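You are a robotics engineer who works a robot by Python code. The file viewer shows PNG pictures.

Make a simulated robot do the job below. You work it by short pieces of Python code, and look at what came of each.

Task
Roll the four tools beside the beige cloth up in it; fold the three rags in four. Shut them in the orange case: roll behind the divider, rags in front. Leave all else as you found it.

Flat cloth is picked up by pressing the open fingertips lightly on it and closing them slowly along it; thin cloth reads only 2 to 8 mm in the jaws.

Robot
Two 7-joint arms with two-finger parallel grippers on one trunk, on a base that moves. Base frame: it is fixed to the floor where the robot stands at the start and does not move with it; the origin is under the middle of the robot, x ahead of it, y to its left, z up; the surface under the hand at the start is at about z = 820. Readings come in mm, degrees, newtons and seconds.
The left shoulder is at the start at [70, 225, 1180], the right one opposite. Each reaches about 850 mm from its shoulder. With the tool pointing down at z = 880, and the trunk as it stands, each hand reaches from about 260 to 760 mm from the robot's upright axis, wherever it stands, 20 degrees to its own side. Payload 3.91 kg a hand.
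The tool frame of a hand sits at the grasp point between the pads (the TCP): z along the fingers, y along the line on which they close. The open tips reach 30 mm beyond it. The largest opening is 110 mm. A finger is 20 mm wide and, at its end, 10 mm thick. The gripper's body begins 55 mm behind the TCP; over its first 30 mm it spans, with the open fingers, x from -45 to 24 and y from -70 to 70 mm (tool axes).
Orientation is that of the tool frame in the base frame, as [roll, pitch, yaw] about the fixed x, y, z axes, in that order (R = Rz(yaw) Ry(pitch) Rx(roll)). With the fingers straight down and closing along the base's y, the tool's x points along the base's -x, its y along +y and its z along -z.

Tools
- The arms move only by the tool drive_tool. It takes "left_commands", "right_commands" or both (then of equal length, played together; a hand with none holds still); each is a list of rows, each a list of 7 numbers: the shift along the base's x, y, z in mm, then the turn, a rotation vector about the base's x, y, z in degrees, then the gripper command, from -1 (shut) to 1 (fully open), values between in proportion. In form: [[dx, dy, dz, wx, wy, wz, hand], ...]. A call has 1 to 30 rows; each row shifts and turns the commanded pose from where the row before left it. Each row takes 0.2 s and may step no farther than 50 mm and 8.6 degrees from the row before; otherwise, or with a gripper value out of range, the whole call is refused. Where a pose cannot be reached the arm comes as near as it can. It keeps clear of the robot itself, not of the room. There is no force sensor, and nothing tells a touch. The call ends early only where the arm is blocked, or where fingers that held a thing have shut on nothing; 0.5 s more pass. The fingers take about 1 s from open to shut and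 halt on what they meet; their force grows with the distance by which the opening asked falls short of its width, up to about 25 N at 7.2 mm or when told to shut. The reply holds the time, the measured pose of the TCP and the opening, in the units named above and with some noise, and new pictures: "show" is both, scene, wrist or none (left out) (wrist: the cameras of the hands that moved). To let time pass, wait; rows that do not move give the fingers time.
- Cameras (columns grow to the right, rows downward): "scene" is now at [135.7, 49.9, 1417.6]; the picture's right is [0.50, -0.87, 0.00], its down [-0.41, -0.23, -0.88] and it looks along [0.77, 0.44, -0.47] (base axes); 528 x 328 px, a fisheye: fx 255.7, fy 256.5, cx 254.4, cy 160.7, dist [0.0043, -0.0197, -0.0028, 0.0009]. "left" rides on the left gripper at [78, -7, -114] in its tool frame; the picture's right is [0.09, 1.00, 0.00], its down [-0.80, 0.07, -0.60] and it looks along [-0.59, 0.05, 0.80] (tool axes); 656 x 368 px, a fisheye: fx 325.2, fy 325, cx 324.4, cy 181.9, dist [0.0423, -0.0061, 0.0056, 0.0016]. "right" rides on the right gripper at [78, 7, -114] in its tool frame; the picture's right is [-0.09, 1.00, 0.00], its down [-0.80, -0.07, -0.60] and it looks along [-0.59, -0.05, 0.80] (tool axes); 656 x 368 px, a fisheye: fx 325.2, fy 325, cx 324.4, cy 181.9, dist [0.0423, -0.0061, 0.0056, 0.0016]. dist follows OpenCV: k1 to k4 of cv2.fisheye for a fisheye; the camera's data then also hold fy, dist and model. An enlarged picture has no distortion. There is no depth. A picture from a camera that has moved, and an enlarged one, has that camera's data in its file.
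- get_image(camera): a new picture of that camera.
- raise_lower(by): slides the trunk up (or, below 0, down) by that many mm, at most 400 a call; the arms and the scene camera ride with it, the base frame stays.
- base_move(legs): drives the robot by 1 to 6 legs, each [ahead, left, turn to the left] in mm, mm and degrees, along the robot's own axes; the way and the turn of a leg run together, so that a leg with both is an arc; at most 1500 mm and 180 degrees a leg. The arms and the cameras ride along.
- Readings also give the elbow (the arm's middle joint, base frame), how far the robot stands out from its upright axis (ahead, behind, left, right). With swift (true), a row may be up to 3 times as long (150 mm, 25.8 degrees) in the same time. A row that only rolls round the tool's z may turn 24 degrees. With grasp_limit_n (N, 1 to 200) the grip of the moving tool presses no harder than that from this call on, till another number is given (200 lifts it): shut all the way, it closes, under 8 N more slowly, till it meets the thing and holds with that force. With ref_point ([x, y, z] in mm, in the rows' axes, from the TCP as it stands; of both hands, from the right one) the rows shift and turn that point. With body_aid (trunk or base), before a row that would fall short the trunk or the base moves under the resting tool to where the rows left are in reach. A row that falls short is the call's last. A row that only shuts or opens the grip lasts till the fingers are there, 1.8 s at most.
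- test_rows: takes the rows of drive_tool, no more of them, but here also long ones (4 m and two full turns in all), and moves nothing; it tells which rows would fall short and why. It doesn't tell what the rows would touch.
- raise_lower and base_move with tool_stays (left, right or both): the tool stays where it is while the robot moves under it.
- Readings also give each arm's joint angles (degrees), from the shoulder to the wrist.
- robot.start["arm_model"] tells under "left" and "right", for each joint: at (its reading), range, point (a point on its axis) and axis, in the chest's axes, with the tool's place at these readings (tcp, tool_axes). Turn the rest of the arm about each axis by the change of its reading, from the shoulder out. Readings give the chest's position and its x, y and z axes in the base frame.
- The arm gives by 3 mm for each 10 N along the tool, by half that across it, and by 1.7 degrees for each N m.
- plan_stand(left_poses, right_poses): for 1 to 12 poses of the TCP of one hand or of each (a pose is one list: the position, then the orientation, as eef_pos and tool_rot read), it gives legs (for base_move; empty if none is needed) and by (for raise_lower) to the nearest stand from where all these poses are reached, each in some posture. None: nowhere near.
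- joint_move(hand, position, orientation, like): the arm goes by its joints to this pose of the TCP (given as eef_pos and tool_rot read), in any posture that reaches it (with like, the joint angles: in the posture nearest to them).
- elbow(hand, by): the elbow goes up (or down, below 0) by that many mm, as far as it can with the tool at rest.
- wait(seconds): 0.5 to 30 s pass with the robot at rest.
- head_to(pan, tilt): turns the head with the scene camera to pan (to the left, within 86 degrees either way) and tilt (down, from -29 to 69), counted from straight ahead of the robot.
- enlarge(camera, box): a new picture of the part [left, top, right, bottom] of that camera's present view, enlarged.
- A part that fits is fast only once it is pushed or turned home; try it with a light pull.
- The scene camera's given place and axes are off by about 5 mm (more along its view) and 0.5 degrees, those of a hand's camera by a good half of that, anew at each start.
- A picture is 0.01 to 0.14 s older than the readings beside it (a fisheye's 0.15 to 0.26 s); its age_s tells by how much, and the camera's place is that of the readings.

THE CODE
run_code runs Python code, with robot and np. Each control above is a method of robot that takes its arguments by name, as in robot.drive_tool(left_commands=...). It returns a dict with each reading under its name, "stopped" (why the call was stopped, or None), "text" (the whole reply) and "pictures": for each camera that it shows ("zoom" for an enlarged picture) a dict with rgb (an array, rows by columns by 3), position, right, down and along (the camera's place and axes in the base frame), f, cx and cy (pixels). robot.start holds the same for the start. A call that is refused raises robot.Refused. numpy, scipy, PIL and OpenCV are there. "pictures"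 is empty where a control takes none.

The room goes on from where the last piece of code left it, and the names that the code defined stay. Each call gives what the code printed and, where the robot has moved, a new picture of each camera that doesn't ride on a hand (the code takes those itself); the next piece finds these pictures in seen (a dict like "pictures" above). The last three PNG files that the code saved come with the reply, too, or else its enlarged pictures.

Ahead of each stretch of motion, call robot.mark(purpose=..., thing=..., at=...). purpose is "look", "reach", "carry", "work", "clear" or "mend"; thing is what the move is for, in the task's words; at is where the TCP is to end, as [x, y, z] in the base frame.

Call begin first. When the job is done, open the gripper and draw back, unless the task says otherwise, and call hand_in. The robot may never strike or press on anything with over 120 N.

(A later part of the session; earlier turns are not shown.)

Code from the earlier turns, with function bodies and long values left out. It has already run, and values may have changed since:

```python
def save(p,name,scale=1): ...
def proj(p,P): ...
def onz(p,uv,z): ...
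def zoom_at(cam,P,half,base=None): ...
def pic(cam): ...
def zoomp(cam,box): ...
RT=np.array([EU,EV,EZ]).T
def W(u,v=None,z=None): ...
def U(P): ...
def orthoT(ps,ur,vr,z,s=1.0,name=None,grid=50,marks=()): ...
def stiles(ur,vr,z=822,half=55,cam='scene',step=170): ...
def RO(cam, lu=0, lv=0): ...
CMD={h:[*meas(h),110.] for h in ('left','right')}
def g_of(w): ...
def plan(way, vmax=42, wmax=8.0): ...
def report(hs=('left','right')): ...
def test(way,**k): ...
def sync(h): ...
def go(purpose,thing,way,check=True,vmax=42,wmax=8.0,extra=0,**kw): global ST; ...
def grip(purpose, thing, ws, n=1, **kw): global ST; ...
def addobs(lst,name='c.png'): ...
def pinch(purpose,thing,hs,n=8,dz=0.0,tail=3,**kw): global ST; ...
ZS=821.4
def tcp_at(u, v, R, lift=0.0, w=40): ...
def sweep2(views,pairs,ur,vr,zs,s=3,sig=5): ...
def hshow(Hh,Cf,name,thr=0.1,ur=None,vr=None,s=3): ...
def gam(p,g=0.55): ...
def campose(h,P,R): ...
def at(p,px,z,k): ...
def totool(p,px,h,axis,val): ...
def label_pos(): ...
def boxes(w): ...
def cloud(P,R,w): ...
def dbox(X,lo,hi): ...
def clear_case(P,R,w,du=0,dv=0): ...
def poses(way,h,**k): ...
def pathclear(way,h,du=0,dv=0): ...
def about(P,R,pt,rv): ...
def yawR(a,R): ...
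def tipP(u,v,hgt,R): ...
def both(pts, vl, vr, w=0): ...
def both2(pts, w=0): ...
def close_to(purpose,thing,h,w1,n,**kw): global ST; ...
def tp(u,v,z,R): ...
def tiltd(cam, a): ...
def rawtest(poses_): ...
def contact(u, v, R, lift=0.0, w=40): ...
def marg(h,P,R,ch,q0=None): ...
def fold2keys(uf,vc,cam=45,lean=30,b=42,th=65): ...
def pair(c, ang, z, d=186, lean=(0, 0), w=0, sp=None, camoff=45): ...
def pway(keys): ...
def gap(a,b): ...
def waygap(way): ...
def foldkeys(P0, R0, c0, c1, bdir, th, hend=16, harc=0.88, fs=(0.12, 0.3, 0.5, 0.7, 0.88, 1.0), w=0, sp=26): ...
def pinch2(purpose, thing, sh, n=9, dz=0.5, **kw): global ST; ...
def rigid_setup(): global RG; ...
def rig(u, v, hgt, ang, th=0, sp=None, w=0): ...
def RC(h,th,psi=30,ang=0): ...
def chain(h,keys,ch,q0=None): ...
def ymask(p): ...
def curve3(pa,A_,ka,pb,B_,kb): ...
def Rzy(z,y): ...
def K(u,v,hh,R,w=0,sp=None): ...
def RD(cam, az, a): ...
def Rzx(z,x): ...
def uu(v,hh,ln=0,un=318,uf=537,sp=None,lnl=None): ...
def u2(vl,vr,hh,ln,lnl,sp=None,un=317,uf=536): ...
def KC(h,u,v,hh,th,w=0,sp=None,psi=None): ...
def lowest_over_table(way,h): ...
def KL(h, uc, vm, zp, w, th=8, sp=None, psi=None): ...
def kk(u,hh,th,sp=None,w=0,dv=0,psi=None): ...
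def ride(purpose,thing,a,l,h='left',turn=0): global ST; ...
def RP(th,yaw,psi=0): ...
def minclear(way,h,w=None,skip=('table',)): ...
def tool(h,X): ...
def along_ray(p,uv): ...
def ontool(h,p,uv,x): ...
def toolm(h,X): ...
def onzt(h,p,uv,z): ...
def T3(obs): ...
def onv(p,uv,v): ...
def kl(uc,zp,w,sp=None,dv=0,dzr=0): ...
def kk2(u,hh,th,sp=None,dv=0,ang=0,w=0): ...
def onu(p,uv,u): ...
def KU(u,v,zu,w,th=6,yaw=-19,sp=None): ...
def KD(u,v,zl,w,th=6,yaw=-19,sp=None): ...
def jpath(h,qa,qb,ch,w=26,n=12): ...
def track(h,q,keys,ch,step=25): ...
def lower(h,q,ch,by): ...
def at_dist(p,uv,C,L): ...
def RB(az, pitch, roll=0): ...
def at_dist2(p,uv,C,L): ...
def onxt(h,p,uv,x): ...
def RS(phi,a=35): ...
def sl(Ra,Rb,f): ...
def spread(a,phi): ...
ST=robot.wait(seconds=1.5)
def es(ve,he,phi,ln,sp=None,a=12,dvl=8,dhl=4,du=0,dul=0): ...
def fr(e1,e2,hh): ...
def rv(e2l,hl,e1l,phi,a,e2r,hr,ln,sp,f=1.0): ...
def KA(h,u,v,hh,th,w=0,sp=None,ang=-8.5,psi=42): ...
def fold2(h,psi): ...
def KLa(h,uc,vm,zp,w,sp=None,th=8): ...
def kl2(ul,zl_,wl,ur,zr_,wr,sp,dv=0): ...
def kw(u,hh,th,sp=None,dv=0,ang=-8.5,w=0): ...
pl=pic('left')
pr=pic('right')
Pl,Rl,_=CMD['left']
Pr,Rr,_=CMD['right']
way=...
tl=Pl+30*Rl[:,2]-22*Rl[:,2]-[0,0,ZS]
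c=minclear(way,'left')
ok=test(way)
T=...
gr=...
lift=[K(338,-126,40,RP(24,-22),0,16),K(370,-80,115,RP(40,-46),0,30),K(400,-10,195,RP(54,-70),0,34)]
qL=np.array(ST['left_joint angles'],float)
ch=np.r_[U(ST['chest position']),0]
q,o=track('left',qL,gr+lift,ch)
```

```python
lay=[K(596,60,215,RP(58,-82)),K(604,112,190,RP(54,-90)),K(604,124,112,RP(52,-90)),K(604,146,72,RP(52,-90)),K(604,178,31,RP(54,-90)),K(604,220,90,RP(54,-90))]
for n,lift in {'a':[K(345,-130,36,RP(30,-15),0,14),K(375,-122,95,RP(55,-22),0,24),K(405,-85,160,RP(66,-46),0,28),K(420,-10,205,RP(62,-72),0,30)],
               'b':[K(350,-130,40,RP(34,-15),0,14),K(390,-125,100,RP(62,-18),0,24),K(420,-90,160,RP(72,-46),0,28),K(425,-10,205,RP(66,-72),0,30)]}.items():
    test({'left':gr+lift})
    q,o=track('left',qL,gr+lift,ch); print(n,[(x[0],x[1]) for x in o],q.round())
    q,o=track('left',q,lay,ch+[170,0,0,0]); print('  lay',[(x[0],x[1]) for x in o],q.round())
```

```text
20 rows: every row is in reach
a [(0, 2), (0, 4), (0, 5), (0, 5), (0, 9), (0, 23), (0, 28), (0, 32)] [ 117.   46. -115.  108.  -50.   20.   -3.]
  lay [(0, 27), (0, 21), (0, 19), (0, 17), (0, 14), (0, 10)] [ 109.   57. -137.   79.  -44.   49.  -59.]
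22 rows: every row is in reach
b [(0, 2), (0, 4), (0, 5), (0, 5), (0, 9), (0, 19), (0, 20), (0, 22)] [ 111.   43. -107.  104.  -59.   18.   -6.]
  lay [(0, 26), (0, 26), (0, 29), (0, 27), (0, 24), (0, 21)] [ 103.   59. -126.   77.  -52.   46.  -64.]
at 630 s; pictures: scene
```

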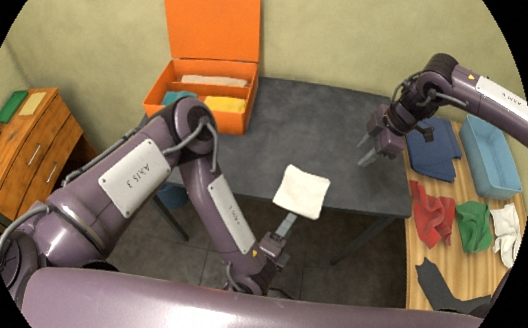

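```python
way={'left':gr}; print(lowest_over_table(way,'left'))
go('reach','white rag',way)
grip('reach','white rag',{'left':0})
zl=zoomp('left',[200,0,450,250]); save(zl,'zl.png'); zr=zoom_at('right',W(360,-140,822),100); save(zr,'zr.png')
```

```text
3.0
7 rows: every row is in reach
left: at [ 302.2 -123.9  833.1] err [2.  0.4 2.3] roterr [ 0.3 -0.2  0.2] width 10.3 q [74, -7, -142, 100, -45, -102, 95] elbow [ 260.   87. 1139.]
t 632.1 chest z 1235.4 stopped: None
left: at [ 301.6 -123.9  832.4] err [1.4 0.3 1.6] roterr [ 0.5 -0.5  0.2] width 4.2 q [74, -7, -142, 100, -45, -103, 94] elbow [ 259.   86. 1138.]
t 633.1 chest z 1235.4 stopped: None
at 633 s; pictures: scene, zl.png, zr.png
```

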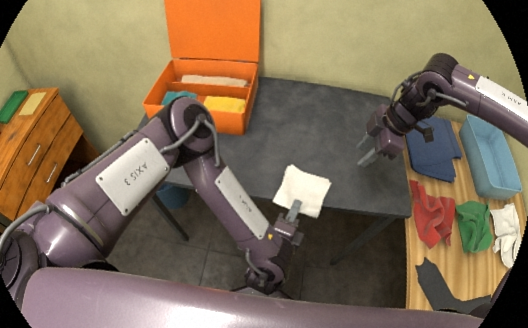

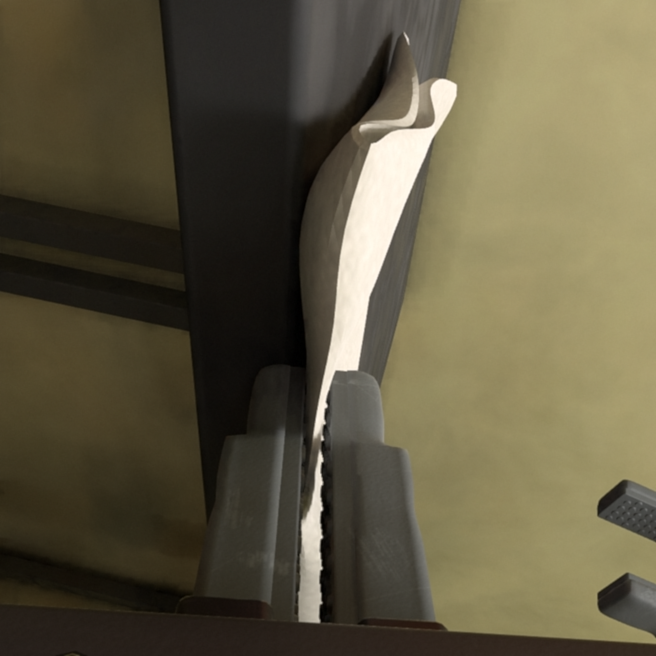

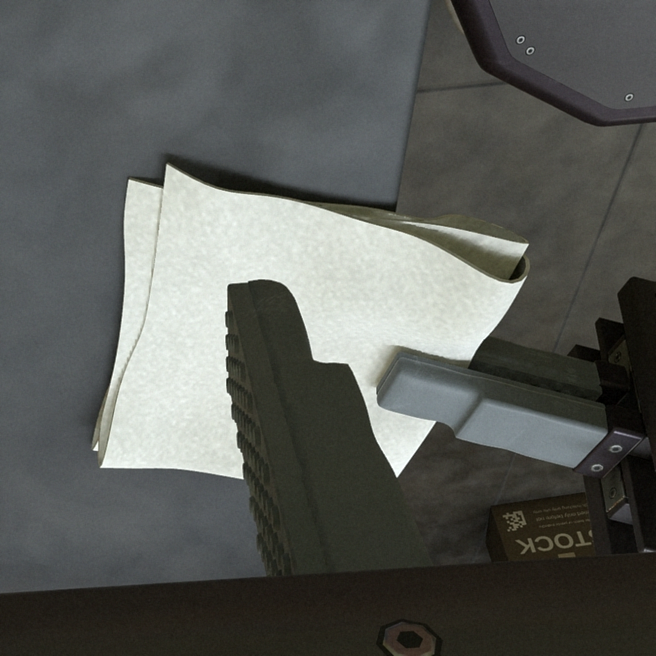

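```python
lift=[K(339,-131,38,RP(30,-15),0,14),K(372,-122,98,RP(55,-22),0,24),K(403,-85,162,RP(66,-46),0,28),K(422,-15,208,RP(61,-74),0,30)]
way={'left':lift}; print(lowest_over_table(way,'left')); assert minclear(way,'left')>20
go('carry','white rag',way)
ride('carry','white rag',172,0)
report()
pl=pic('left'); save(pl,'l.png',1.5)
zs=zoom_at('scene',W(594,-20,985),45); save(zs,'zs.png')
T=stiles((500,720),(30,400),834)
orthoT(T,(490,720),(20,410),834,s=2.5,name='o.png',grid=20)
```

```text
3.4
{'front': 150.1, 'rear': 346.1, 'right': 150.1, 'left': 351.5, 'div': 295.7, 'floor': 224.7, 'lid': 303.2, 'wall': 325.4, 'table': -18.8}
14 rows: every row is in reach
left: at [4.1970e+02 3.0000e-01 1.0571e+03] err [1.8 1.3 1.5] roterr [-0.4 -0.3 -0.3] width 3.8 q [114, 46, -110, 107, -52, 20, -7] elbow [ 184.  341. 1317.]
t 636.9 chest z 1234.8 stopped: None
None chest [  83.7  -88.5 1234.8] moved [168.    2.3  -1.2]
left: at [ 587.8    2.6 1055.9] err [1.8 1.3 1.5] roterr [-0.4 -0.3 -0.3] width 3.8 q [113, 46, -110, 107, -52, 20, -6] elbow [ 349.  342. 1317.]
right: at [ 587.8 -267.5  971.6] err [-1.   2.2  2.3] roterr [ 0.6 -0.2 -0.3] width 39.9 q [115, 44, -126, 100, -55, 23, 58] elbow [ 360. -508. 1321.]
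t 639.2 chest z 1234.8 stopped: None
at 640 s; pictures: scene, l.png, zs.png, o.png
```

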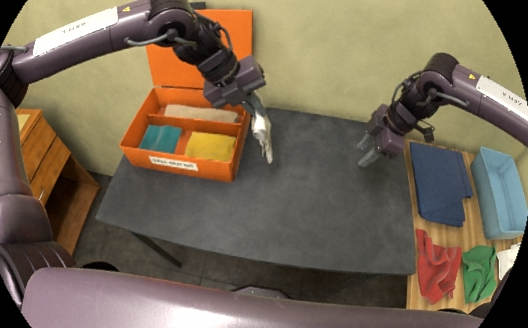

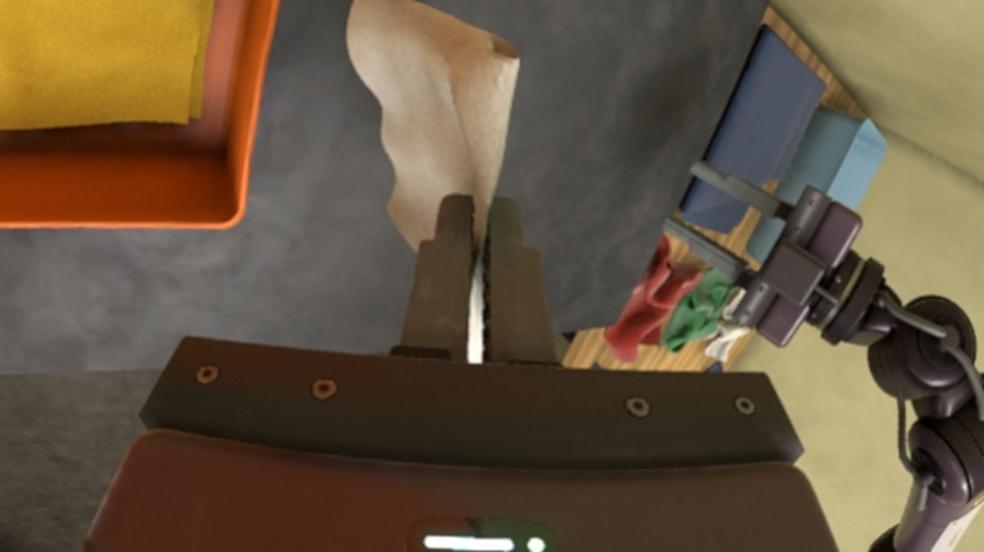

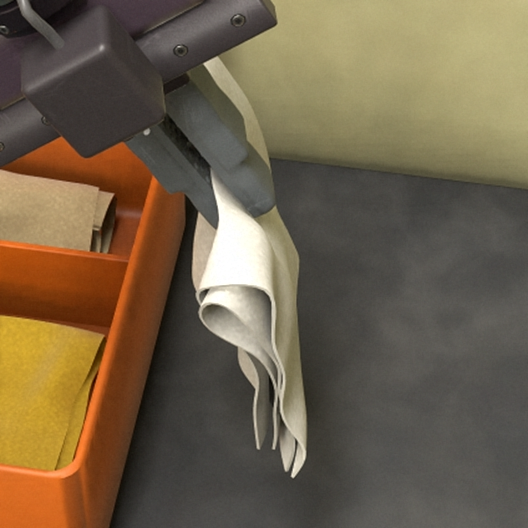

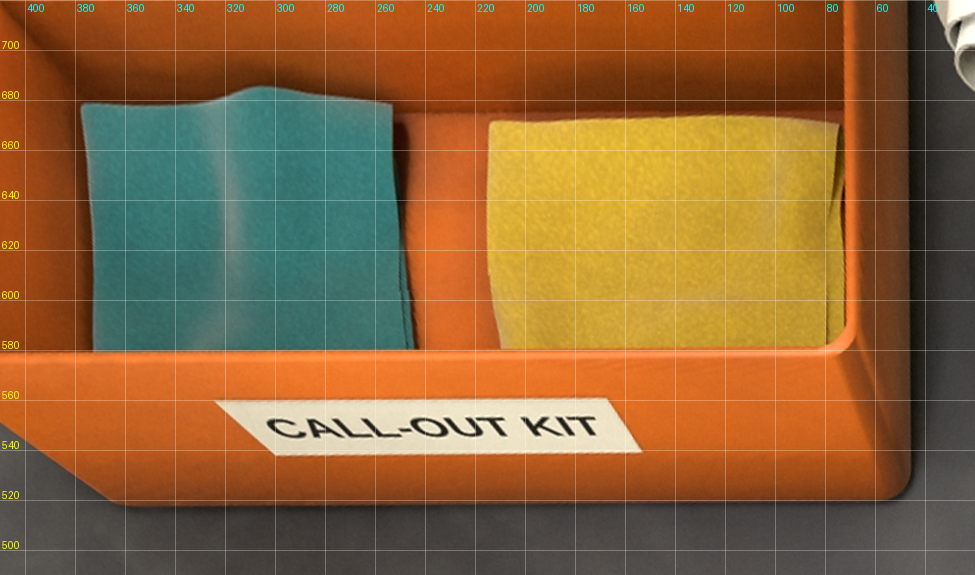

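```python
way={'left':[K(602,62,214,RP(56,-86),0,30),K(605,98,178,RP(52,-90),0,24),K(605,102,128,RP(50,-90),0,18),K(605,112,104,RP(50,-90),0,11),K(605,134,79,RP(50,-90),0,12),K(605,160,53,RP(50,-90),0,12),K(605,177,38,RP(50,-90),0,10),K(605,185,31,RP(50,-90),0,7)]}
assert minclear(way,'left')>15
go('carry','white rag',way,extra=1)
pl=pic('left'); save(pl,'l.png',1.5)
zs=zoom_at('scene',W(604,160,860),42); save(zs,'zs.png',1.4)
```

```text
{'front': 34.0, 'rear': 67.5, 'right': 51.3, 'left': 60.6, 'div': 52.2, 'floor': 21.0, 'lid': 73.9, 'wall': 128.0, 'table': 25.6}
20 rows: every row is in reach
left: at [605.6 205.9 878.8] err [0.6 1.6 3.4] roterr [-0.7 -0.4 -0.1] width 3.8 q [94, 55, -125, 75, -38, 46, -58] elbow [ 327.  377. 1236.]
t 645.0 chest z 1235.0 stopped: None
at 645 s; pictures: scene, l.png, zs.png
```

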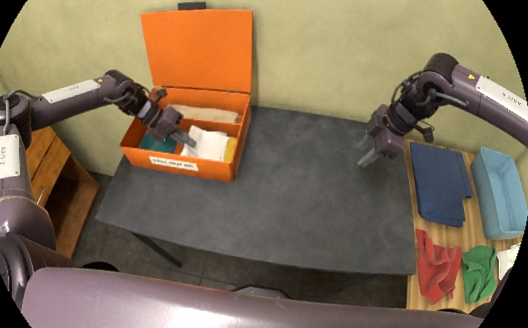

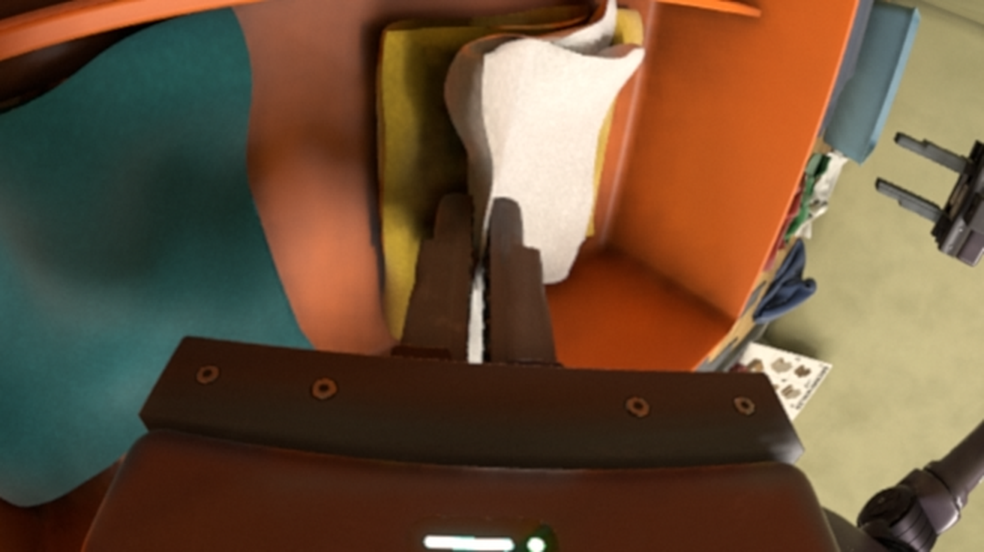

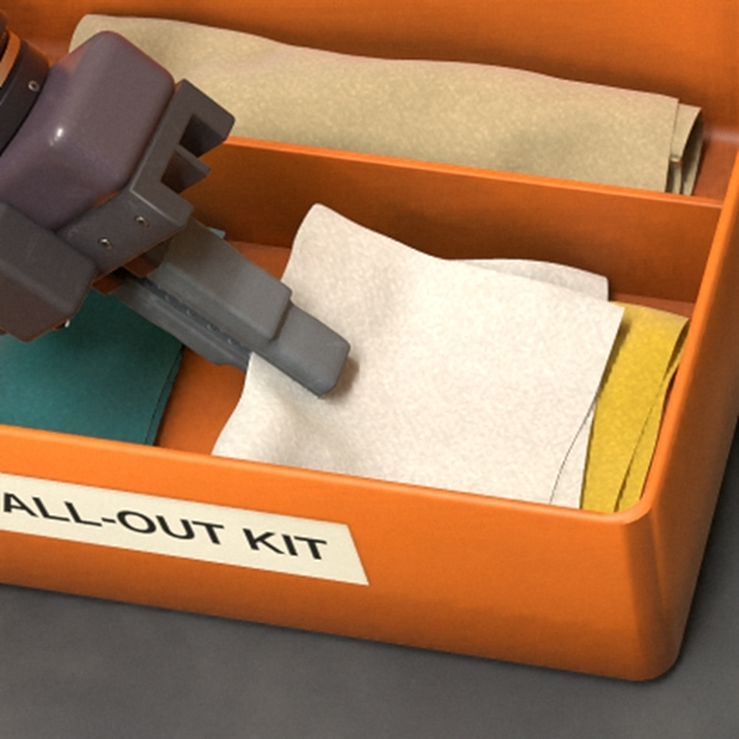

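```python
grip('clear','white rag',{'left':15})
way={'left':[K(605,211,44,RP(50,-90),17,11),K(605,230,80,RP(54,-90),20,20),K(612,236,160,RP(62,-84),24,28)]}
assert minclear(way,'left')>15
go('clear','white rag',way,extra=1)
pl=pic('left'); save(pl,'l.png',1.5)
zs=zoom_at('scene',W(604,150,850),36); save(zs,'zs.png',1.4)
zl=zoomp('left',[300,0,520,200]); save(zl,'zl.png',1.2)
```

```text
left: at [606.1 205.2 878.8] err [1.1 0.9 3.4] roterr [-0.7 -0.3 -0.1] width 14.8 q [94, 55, -125, 75, -38, 46, -58] elbow [ 328.  375. 1236.]
t 645.9 chest z 1235.0 stopped: None
{'front': 34.0, 'rear': 68.2, 'right': 126.0, 'left': 37.0, 'div': 53.1, 'floor': 20.0, 'lid': 74.3, 'wall': 125.3, 'table': 24.6}
8 rows: every row is in reach
left: at [ 611.6  251.8 1010.8] err [1.  1.8 2.9] roterr [-0.7 -0.2 -0.4] width 22.8 q [114, 60, -123, 81, -66, 39, -60] elbow [ 297.  390. 1293.]
t 648.2 chest z 1236.1 stopped: None
at 648 s; pictures: scene, l.png, zs.png, zl.png
```

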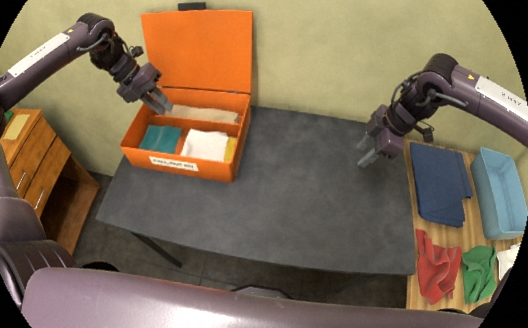

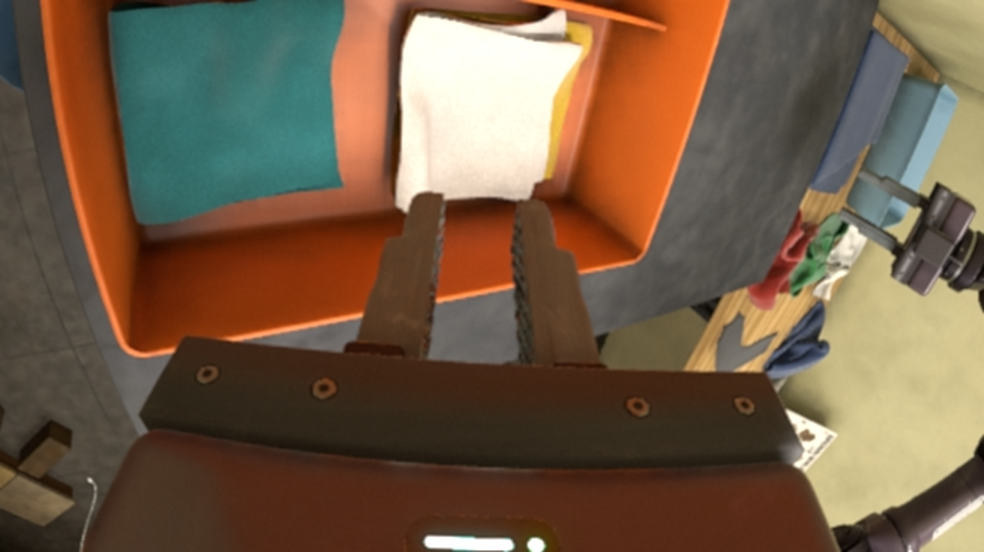

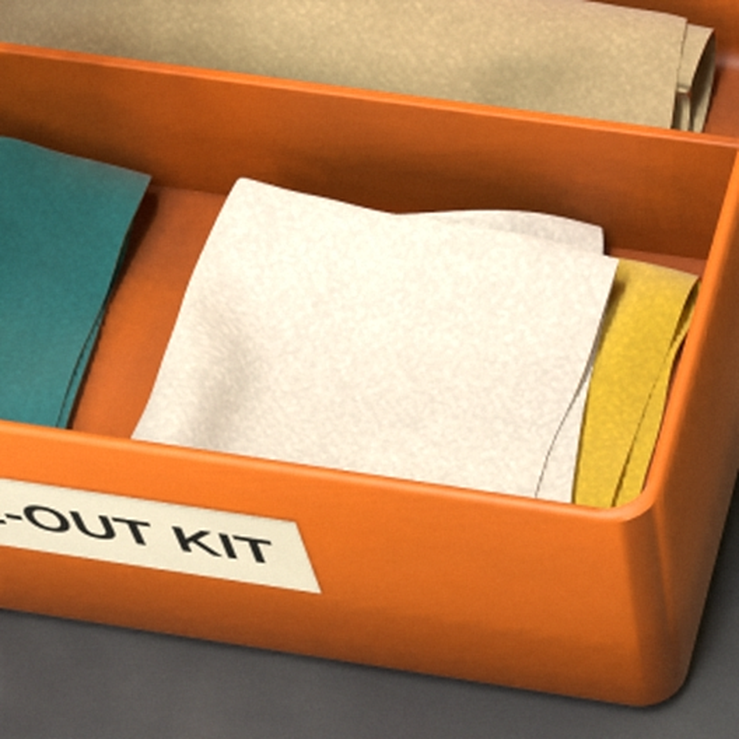

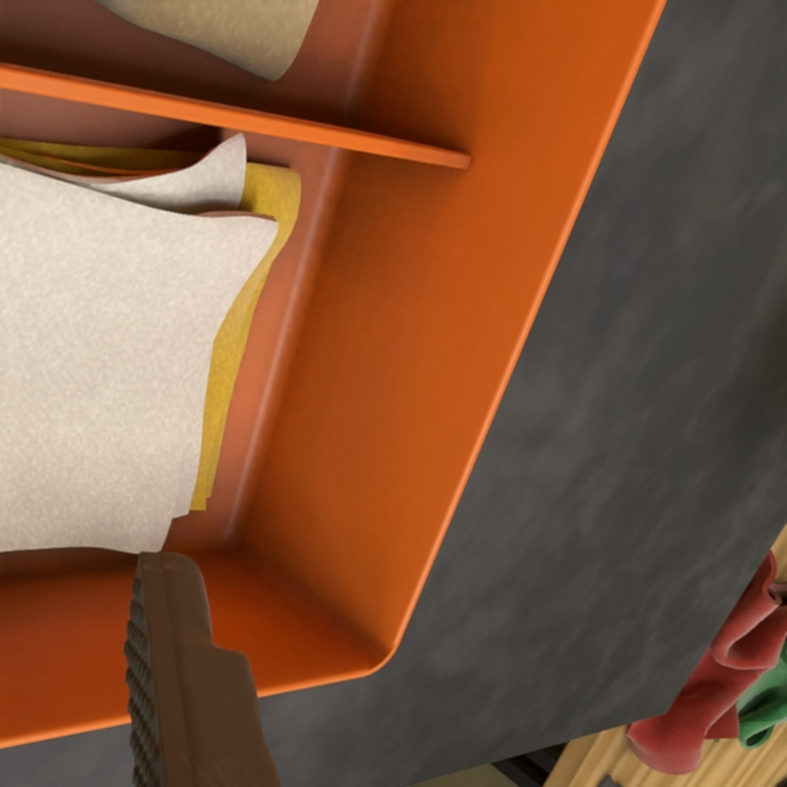

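```python
print('top',T3([(zl,np.array((278,222))/1.2),(zs,np.array((619,258))/1.4)]))
print('low',T3([(zl,np.array((244,134))/1.2),(zs,np.array((603,227))/1.4)]))
zt=zoomp('scene',[135,0,260,100]); save(zt,'zt.png',1.8)
zc=zoomp('scene',[150,0,225,40]); save(zc,'zc.png',1.6)
zf=zoomp('scene',[130,130,230,190]); save(zf,'zf.png',1.6)
```

```text
top (array([659.8,  94.4, 849.4]), [0.4, 0.4])
low (array([681.1, 105.9, 836.4]), [0.6, 0.6])
at 648 s; pictures: zt.png, zc.png, zf.png
```

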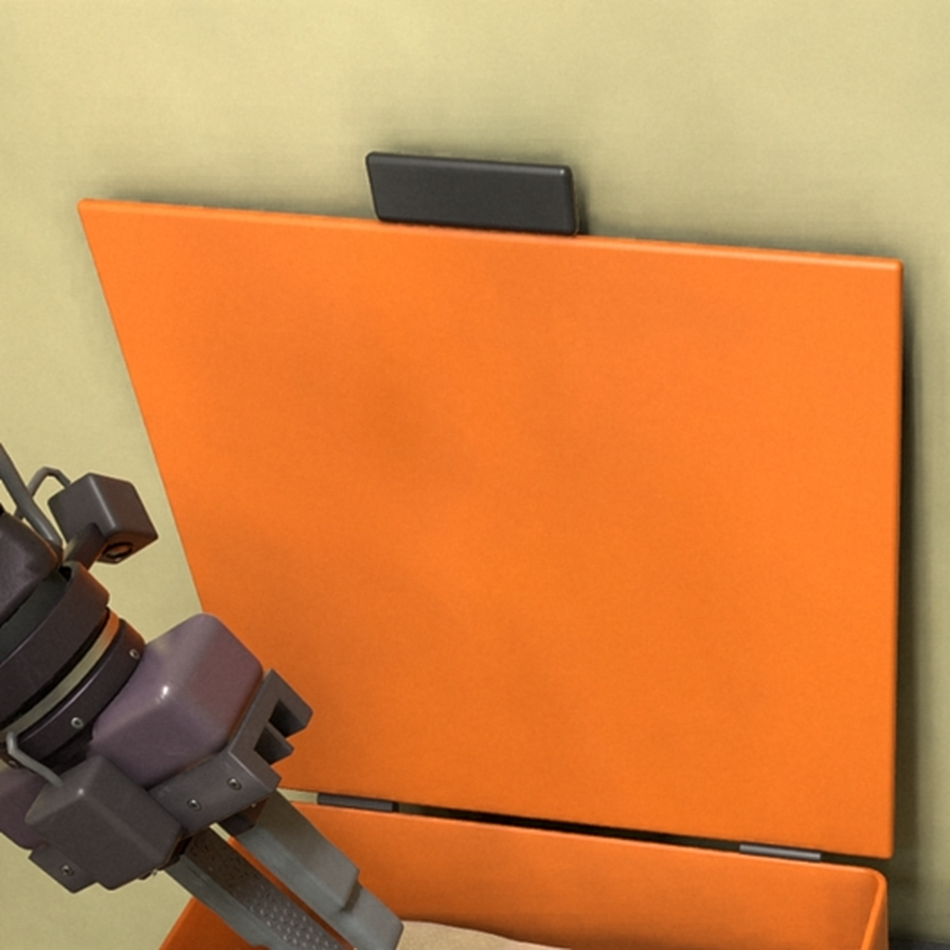

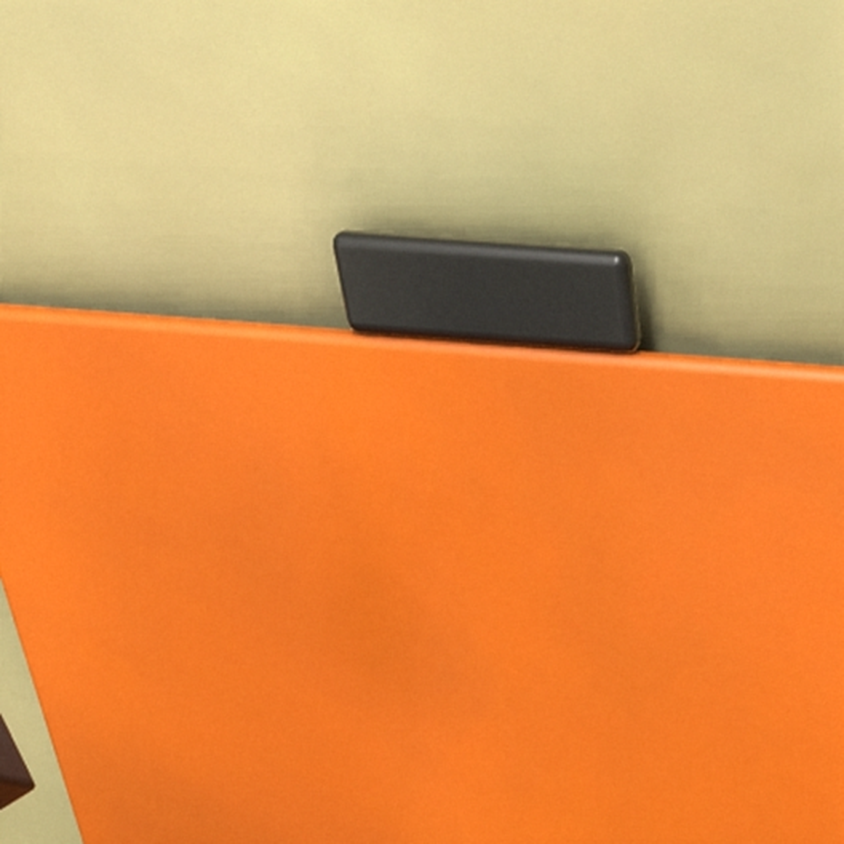

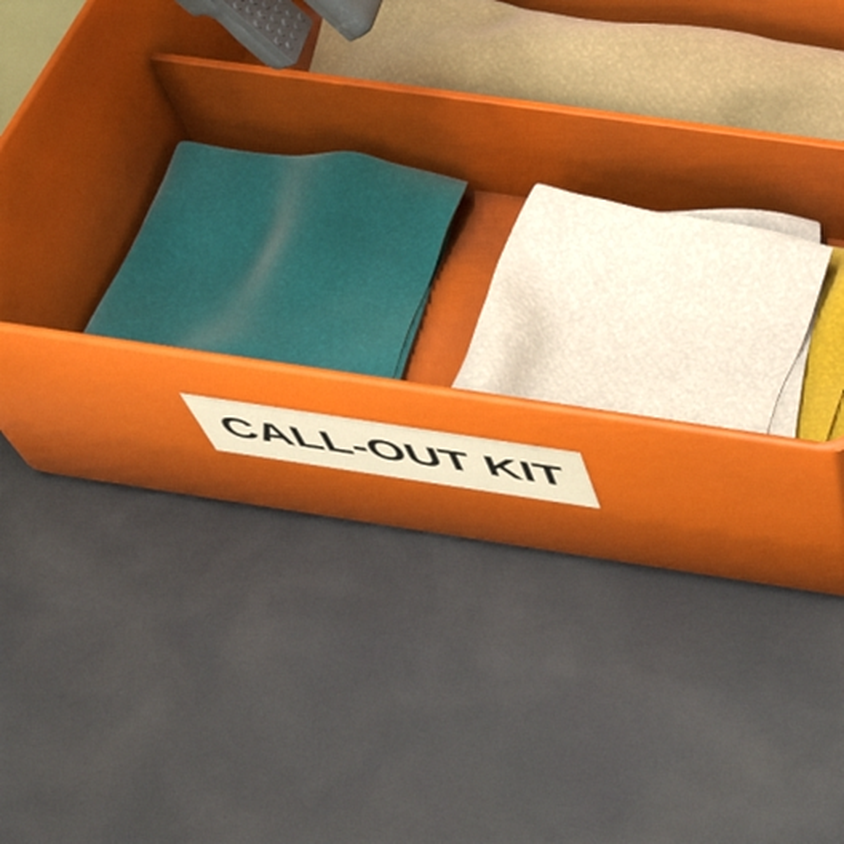

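```python
for n,uv in [('tabTL',(337,236)),('tabTR',(628,254)),('tabBL',(355,328)),('tabBR',(636,349))]:
    print(n,[onu(zc,np.array(uv)/1.6,u) for u in (812,818,824)])
for n,uv in [('lidTL',(79,203)),('lidTR',(901,264)),('lidBR',(891,857)),('hingeL',(355,803)),('hingeR',(781,853))]:
    print(n,[onu(zt,np.array(uv)/1.8,u) for u in ((808,814) if 'T' in n else (772,778))])
H_=np.array([775,215,921.]); rr=266
def lidk(al,p,w=0,sp=None,dep=6):
    a=np.radians(al); Pp=H_+rr*np.array([-np.cos(a),0,np.sin(a)]); R=RO(0,90-p,0)
    return (Pp+(dep-30)*R[:,2],R,w,sp)
qL=np.array(ST['left_joint angles'],float); ch=np.r_[U(ST['chest position']),0]; print(ch)
for dz in (0,100):
  for pe in (5,25,45):
    ks=[K(680,220,330,RO(0,35,-8)),K(760,215,400,RO(0,45,0))]+[lidk(al,45+(pe-45)*(99-al)/99) for al in (99,80,60,40,20,0)]
    q,o=track('left',qL,ks,ch+[0,0,dz,0],step=45); print(dz,pe,[(x[0],x[1]) for x in o],o[2][2],o[-1][2])
```

```text
tabTL [array([ 812. ,  246.6, 1193.4]), array([ 818. ,  249.8, 1191.1]), array([ 824. ,  252.9, 1188.7])]
tabTR [array([ 812. ,  169.3, 1194.3]), array([ 818. ,  171.7, 1191.9]), array([ 824. ,  174.1, 1189.6])]
tabBL [array([ 812. ,  248.3, 1172.6]), array([ 818. ,  251.4, 1170. ]), array([ 824. ,  254.6, 1167.5])]
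tabBR [array([ 812. ,  171.4, 1172.9]), array([ 818. ,  173.8, 1170.4]), array([ 824. ,  176.2, 1167.8])]
lidTL [array([ 808. ,  369.9, 1171.6]), array([ 814. ,  374.3, 1169. ])]
lidTR [array([ 808. ,   47.5, 1173.1]), array([ 814. ,   48.7, 1170.5])]
lidBR [array([772. ,  48.5, 929.2]), array([778. ,  49.7, 923.9])]
hingeL [array([772. , 324.5, 921.8]), array([778. , 328.7, 916.4])]
hingeR [array([772. , 103.4, 923.3]), array([778. , 105.2, 917.9])]
[  82.18366545  -87.42794252 1236.1           0.        ]
0 5 [(0, 18), (0, 19), (0, 26), (0, 29), (0, 15), (0, 0), (6, 0), (0, 0)] [123, 42, -117, 74, -54, 1, -56] [38, 73, -118, 120, 84, -17, -133]
0 25 [(0, 18), (0, 19), (0, 26), (0, 26), (0, 20), (0, 3), (10, 0), (0, 0)] [123, 42, -117, 74, -54, 1, -56] [81, 89, -147, 134, 51, -33, -122]
0 45 [(0, 18), (0, 19), (0, 26), (0, 23), (0, 17), (0, 9), (0, 2), (0, 2)] [123, 42, -117, 74, -54, 1, -56] [114, 103, -144, 138, -21, -41, -87]
100 5 [(0, 21), (0, 29), (0, 28), (0, 27), (0, 16), (0, 3), (0, 0), (0, 0)] [114, 46, -119, 79, -44, -6, -56] [22, 59, -106, 97, 84, -15, -125]
100 25 [(0, 21), (0, 29), (0, 28), (0, 27), (0, 19), (0, 7), (0, 0), (0, 0)] [114, 46, -119, 79, -44, -6, -56] [64, 66, -146, 114, 69, -35, -115]
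100 45 [(0, 21), (0, 29), (0, 28), (0, 28), (0, 23), (0, 11), (0, 8), (0, 0)] [114, 46, -119, 79, -44, -6, -56] [89, 80, -147, 124, 16, -40, -92]
at 648 s; pictures: none, as the robot has not moved
```

```python
way={'left':[K(650,224,290,RO(0,25,-12),70,36),K(735,212,400,RO(0,45,0),104,32)]}
assert minclear(way,'left')>20
go('reach','orange case lid',way,extra=1)
pl=pic('left'); save(pl,'l.png',1.5)
zl=zoom_at('left',W(818,212,1180),95); save(zl,'zl.png',1.3)
zc2=zoomp('scene',[150,0,225,40]); save(zc2,'zc.png',1.6)
```

```text
{'front': 111.9, 'rear': 161.2, 'right': 183.5, 'left': 139.3, 'div': 128.1, 'floor': 169.9, 'lid': 84.9, 'wall': 88.9, 'table': 174.5}
8 rows: every row is in reach
left: at [ 714.3  212.6 1245.2] err [0.5 0.6 2.6] roterr [-0.1 -0.1 -0.7] width 104.1 q [136, 52, -115, 93, -65, 0, -51] elbow [ 286.  365. 1370.]
t 651.2 chest z 1235.3 stopped: None
at 651 s; pictures: scene, l.png, zl.png, zc.png
```

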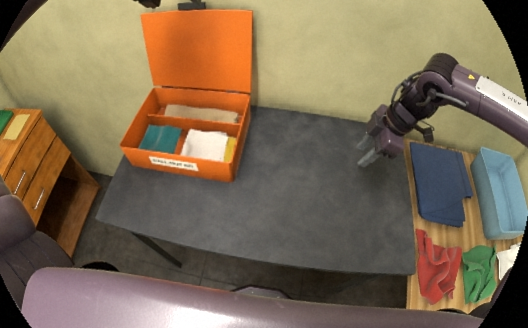

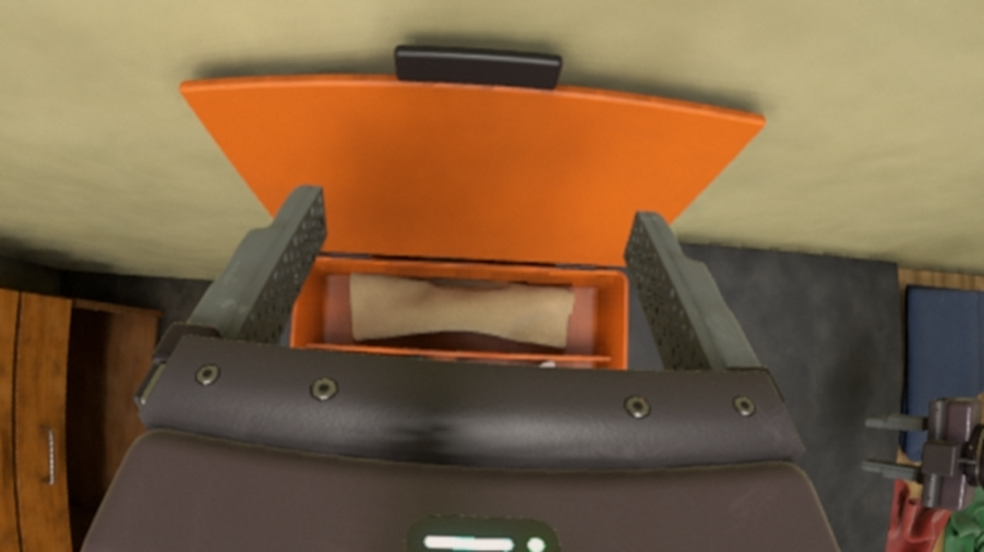

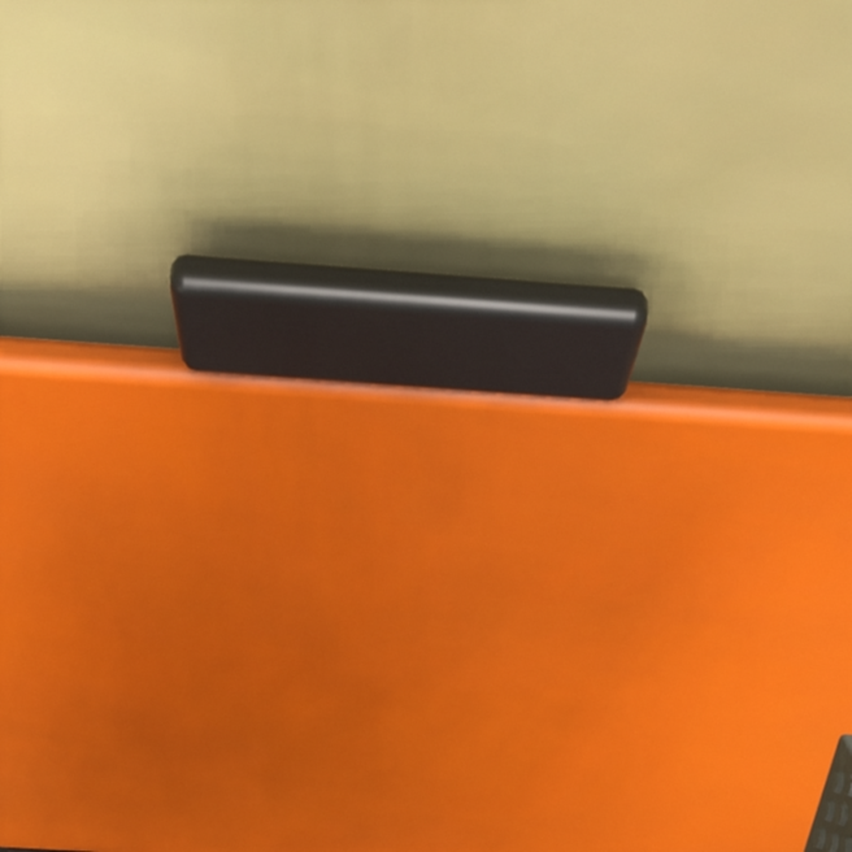

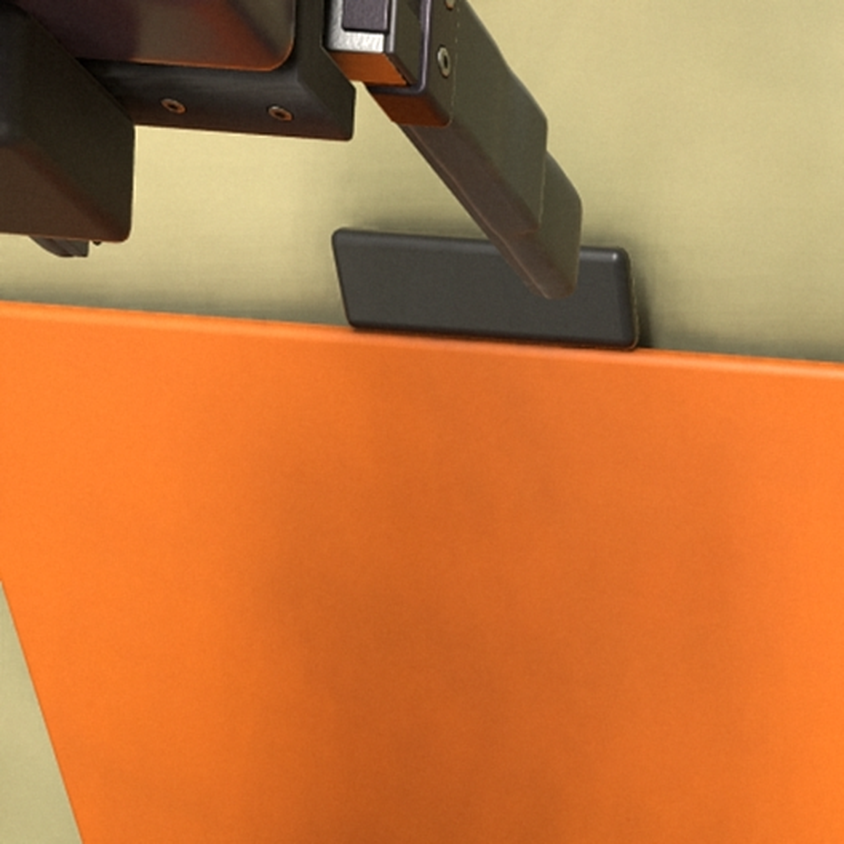

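```python
for n,a,b in [('tabTL',(180,290),(336,240)),('tabTR',(638,323),(622,258)),('tabBL',(189,365),(356,324)),('tabBR',(620,395),(630,345))]:
    print(n,T3([(zl,np.array(a)/1.3),(zc2,np.array(b)/1.6)]))
z3=zoom_at('left',W(775,215,921),120); save(z3,'z3.png',1.4)
print('lidTL',T3([(pl,np.array((181,89))/1.5),(zt,np.array((79,206))/1.8)]))
print('lidTR',T3([(pl,np.array((764,124))/1.5),(zt,np.array((899,267))/1.8)]))
print('tab back top',[U(onz(zl,np.array(uv)/1.3,z)).round(1) for uv in [(185,255),(640,289)] for z in (1189,1192)])
print('wall foot',[U(onz(pl,np.array(uv)/1.5,819.4)).round(1) for uv in [(700,246),(800,254),(890,262)]])
```

```text
tabTL (array([ 824.3,  253.5, 1186.8]), [0.4, 0.4])
tabTR (array([ 825.9,  176.9, 1186.5]), [0.8, 0.8])
tabBL (array([ 822.8,  253.7, 1167.9]), [0.8, 0.8])
tabBR (array([ 822.8,  176.7, 1168.4]), [0.0, 0.0])
lidTL (array([ 820.1,  378.9, 1165.2]), [0.3, 0.3])
lidTR (array([ 822.8,   51.3, 1165.6]), [0.1, 0.1])
tab back top [array([ 828.9,  253.1, 1189. ]), array([ 826.8,  252.5, 1192. ]), array([ 829.8,  177.8, 1189. ]), array([ 827.7,  178.5, 1192. ])]
wall foot [array([832.7, -90. , 819.4]), array([ 834. , -258.2,  819.4]), array([ 835.8, -458.5,  819.4])]
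at 651 s; pictures: z3.png
```

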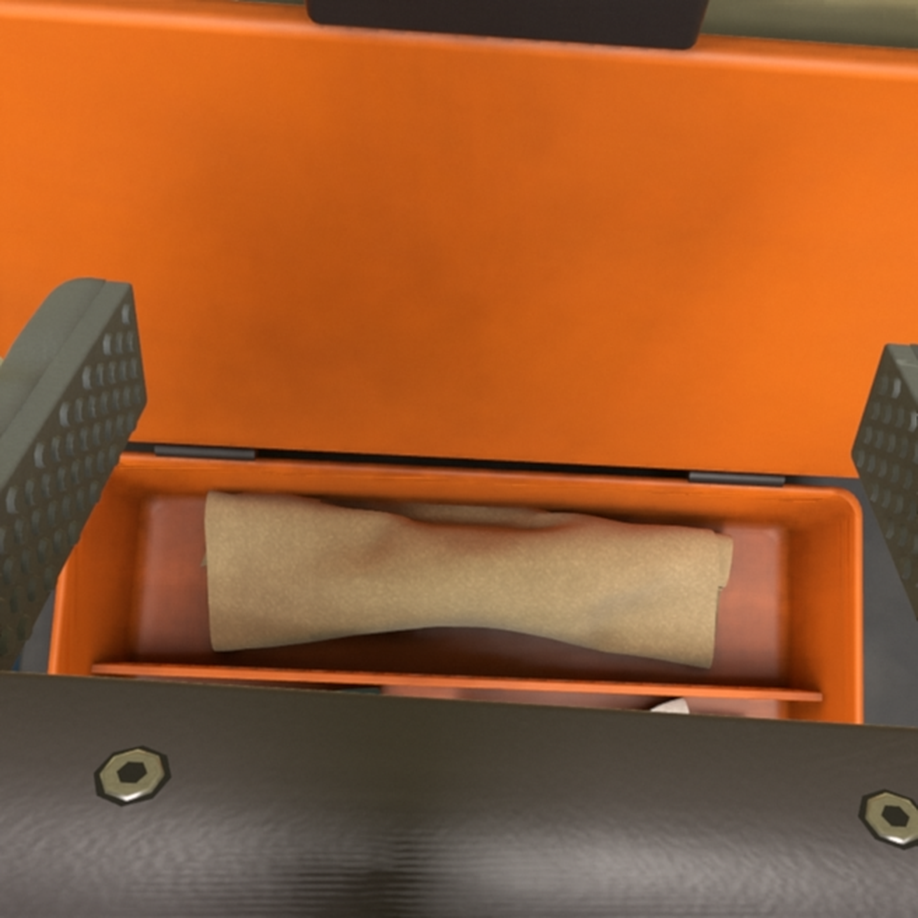

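```python
for n,a,b in [('hL1',(156,452),(319,799)),('hL2',(255,455),(392,806)),('hR1',(690,478),(742,849)),('hR2',(783,481),(821,856))]:
    print(n,T3([(z3,np.array(a)/1.4),(zt,np.array(b)/1.8)]))
from scipy.ndimage import gaussian_filter, map_coordinates
def wallimg(p,u,vr,zr_):
    V,Z=np.meshgrid(np.arange(*vr,1.),np.arange(*zr_,1.)); P=np.stack([np.full(V.size,u),V.ravel(),Z.ravel()],1)@RT.T
    uv=proj(p,P); g=p['rgb'].astype(float).mean(2)
    ok=(uv[:,0]>0)&(uv[:,0]<g.shape[1]-1)&(uv[:,1]>0)&(uv[:,1]<g.shape[0]-1)
    return np.log(map_coordinates(g,[uv[:,1],uv[:,0]],order=1,mode='nearest')+1).reshape(V.shape),ok.mean()
vr_,zr_=(-140,20),(960,1130)
def box(cam):
    b=pic(cam); c=proj(b['raw'],[W(835,v,z) for v in vr_ for z in zr_]); lo=np.maximum(c.min(0)-8,0); hi=c.max(0)+8
    return [zoomp(cam,[*lo,*hi]) for i in range(3)]
A_=box('scene'); B_=box('left')
for u in range(822,862,3):
    a=np.mean([wallimg(p,u,vr_,zr_)[0] for p in A_],0); b=np.mean([wallimg(p,u,vr_,zr_)[0] for p in B_],0)
    f=lambda x:(gaussian_filter(x,2)-gaussian_filter(x,9))[18:-18,18:-18]
    print(u,round(float(np.corrcoef(f(a).ravel(),f(b).ravel())[0,1]),2),end='; ')
save(A_[0],'a.png'); save(B_[0],'b.png')
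```

```text
hL1 (array([773.6, 344.3, 920.3]), [0.6, 0.6])
hL2 (array([774.2, 304.6, 921.2]), [1.1, 1.1])
hR1 (array([775.3, 123.5, 920.3]), [0.7, 0.7])
hR2 (array([776.3,  83.8, 921.2]), [0.6, 0.6])
822 0.14; 825 0.06; 828 -0.13; 831 -0.1; 834 0.1; 837 0.36; 840 0.36; 843 -0.01; 846 -0.19; 849 -0.14; 852 -0.04; 855 0.02; 858 0.03; 861 0.03;
at 651 s; pictures: a.png, b.png
```

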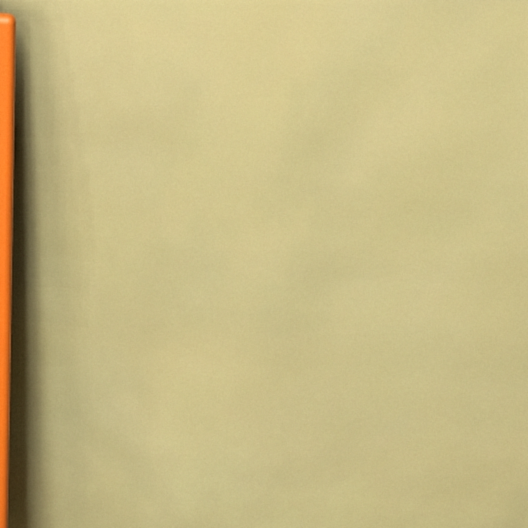

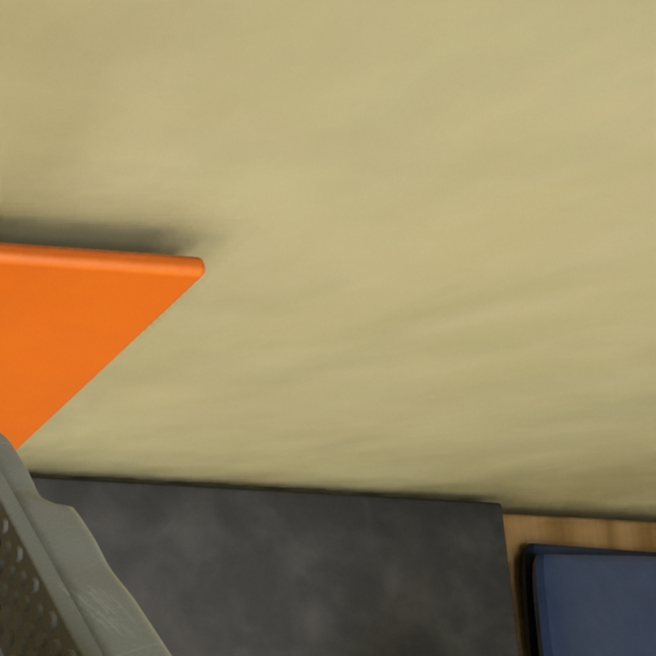

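```python
R45=RO(0,45,0); T_=np.array([827.3,214.4,1172.9]); P_in=T_-30*R45[:,2]
H_=np.array([775-0.5,214.4,920.7-2.2]); Pp=np.array([826.6-0.5,214.4,1181-2.4]); off=R45.T@(Pp-P_in); print('pivot in tool',off.round(1))
rr=np.hypot(*(Pp-H_)[[0,2]]); a0=np.degrees(np.arctan2(Pp[2]-H_[2],H_[0]-Pp[0])); print(rr,a0)
def lidk(al,p=45,w=0,sp=None,dr=0):
    a=np.radians(al); Q=H_+(rr+dr)*np.array([-np.cos(a),0,np.sin(a)]); R=RO(0,90-p,0)
    return (Q-R@off,R,w,sp)
appr=[(P_in-26*R45[:,2],R45,94,24),(P_in,R45,92,9)]
for pe in (45,55):
    arc=[lidk(al,45+(pe-45)*(a0-al)/a0) for al in (90,75,60,45,30,15,0)]
    test({'left':appr+arc})
```

```text
pivot in tool [ 3.2  0.  25.1]
265.16894614566 101.22094420375198
21 rows: every row is in reach
21 rows: every row is in reach
at 651 s; pictures: scene
```

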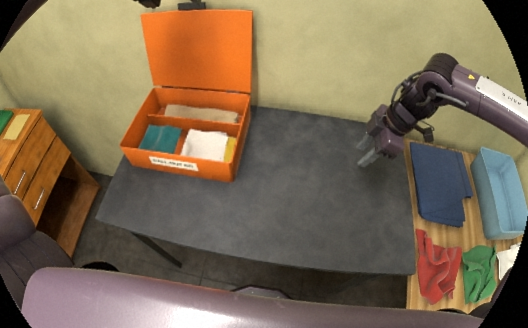

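```python
X=cloud(P_in,R45,92); print('furthest u',X[:,0].max().round(1))
go('reach','orange case lid',{'left':appr},extra=2)
zl=zoomp('left',[200,50,450,250]); save(zl,'zl.png',1.3)
zc2=zoomp('scene',[160,0,225,35]); save(zc2,'zc.png',1.6)
```

```text
furthest u 834.4
7 rows: every row is in reach
left: at [ 806.6  215.1 1197.1] err [0.6 0.7 3. ] roterr [-0.1 -0.4 -0.7] width 93.5 q [123, 41, -116, 72, -54, 2, -57] elbow [ 347.  323. 1357.]
t 653.0 chest z 1235.3 stopped: None
at 653 s; pictures: scene, zl.png, zc.png
```

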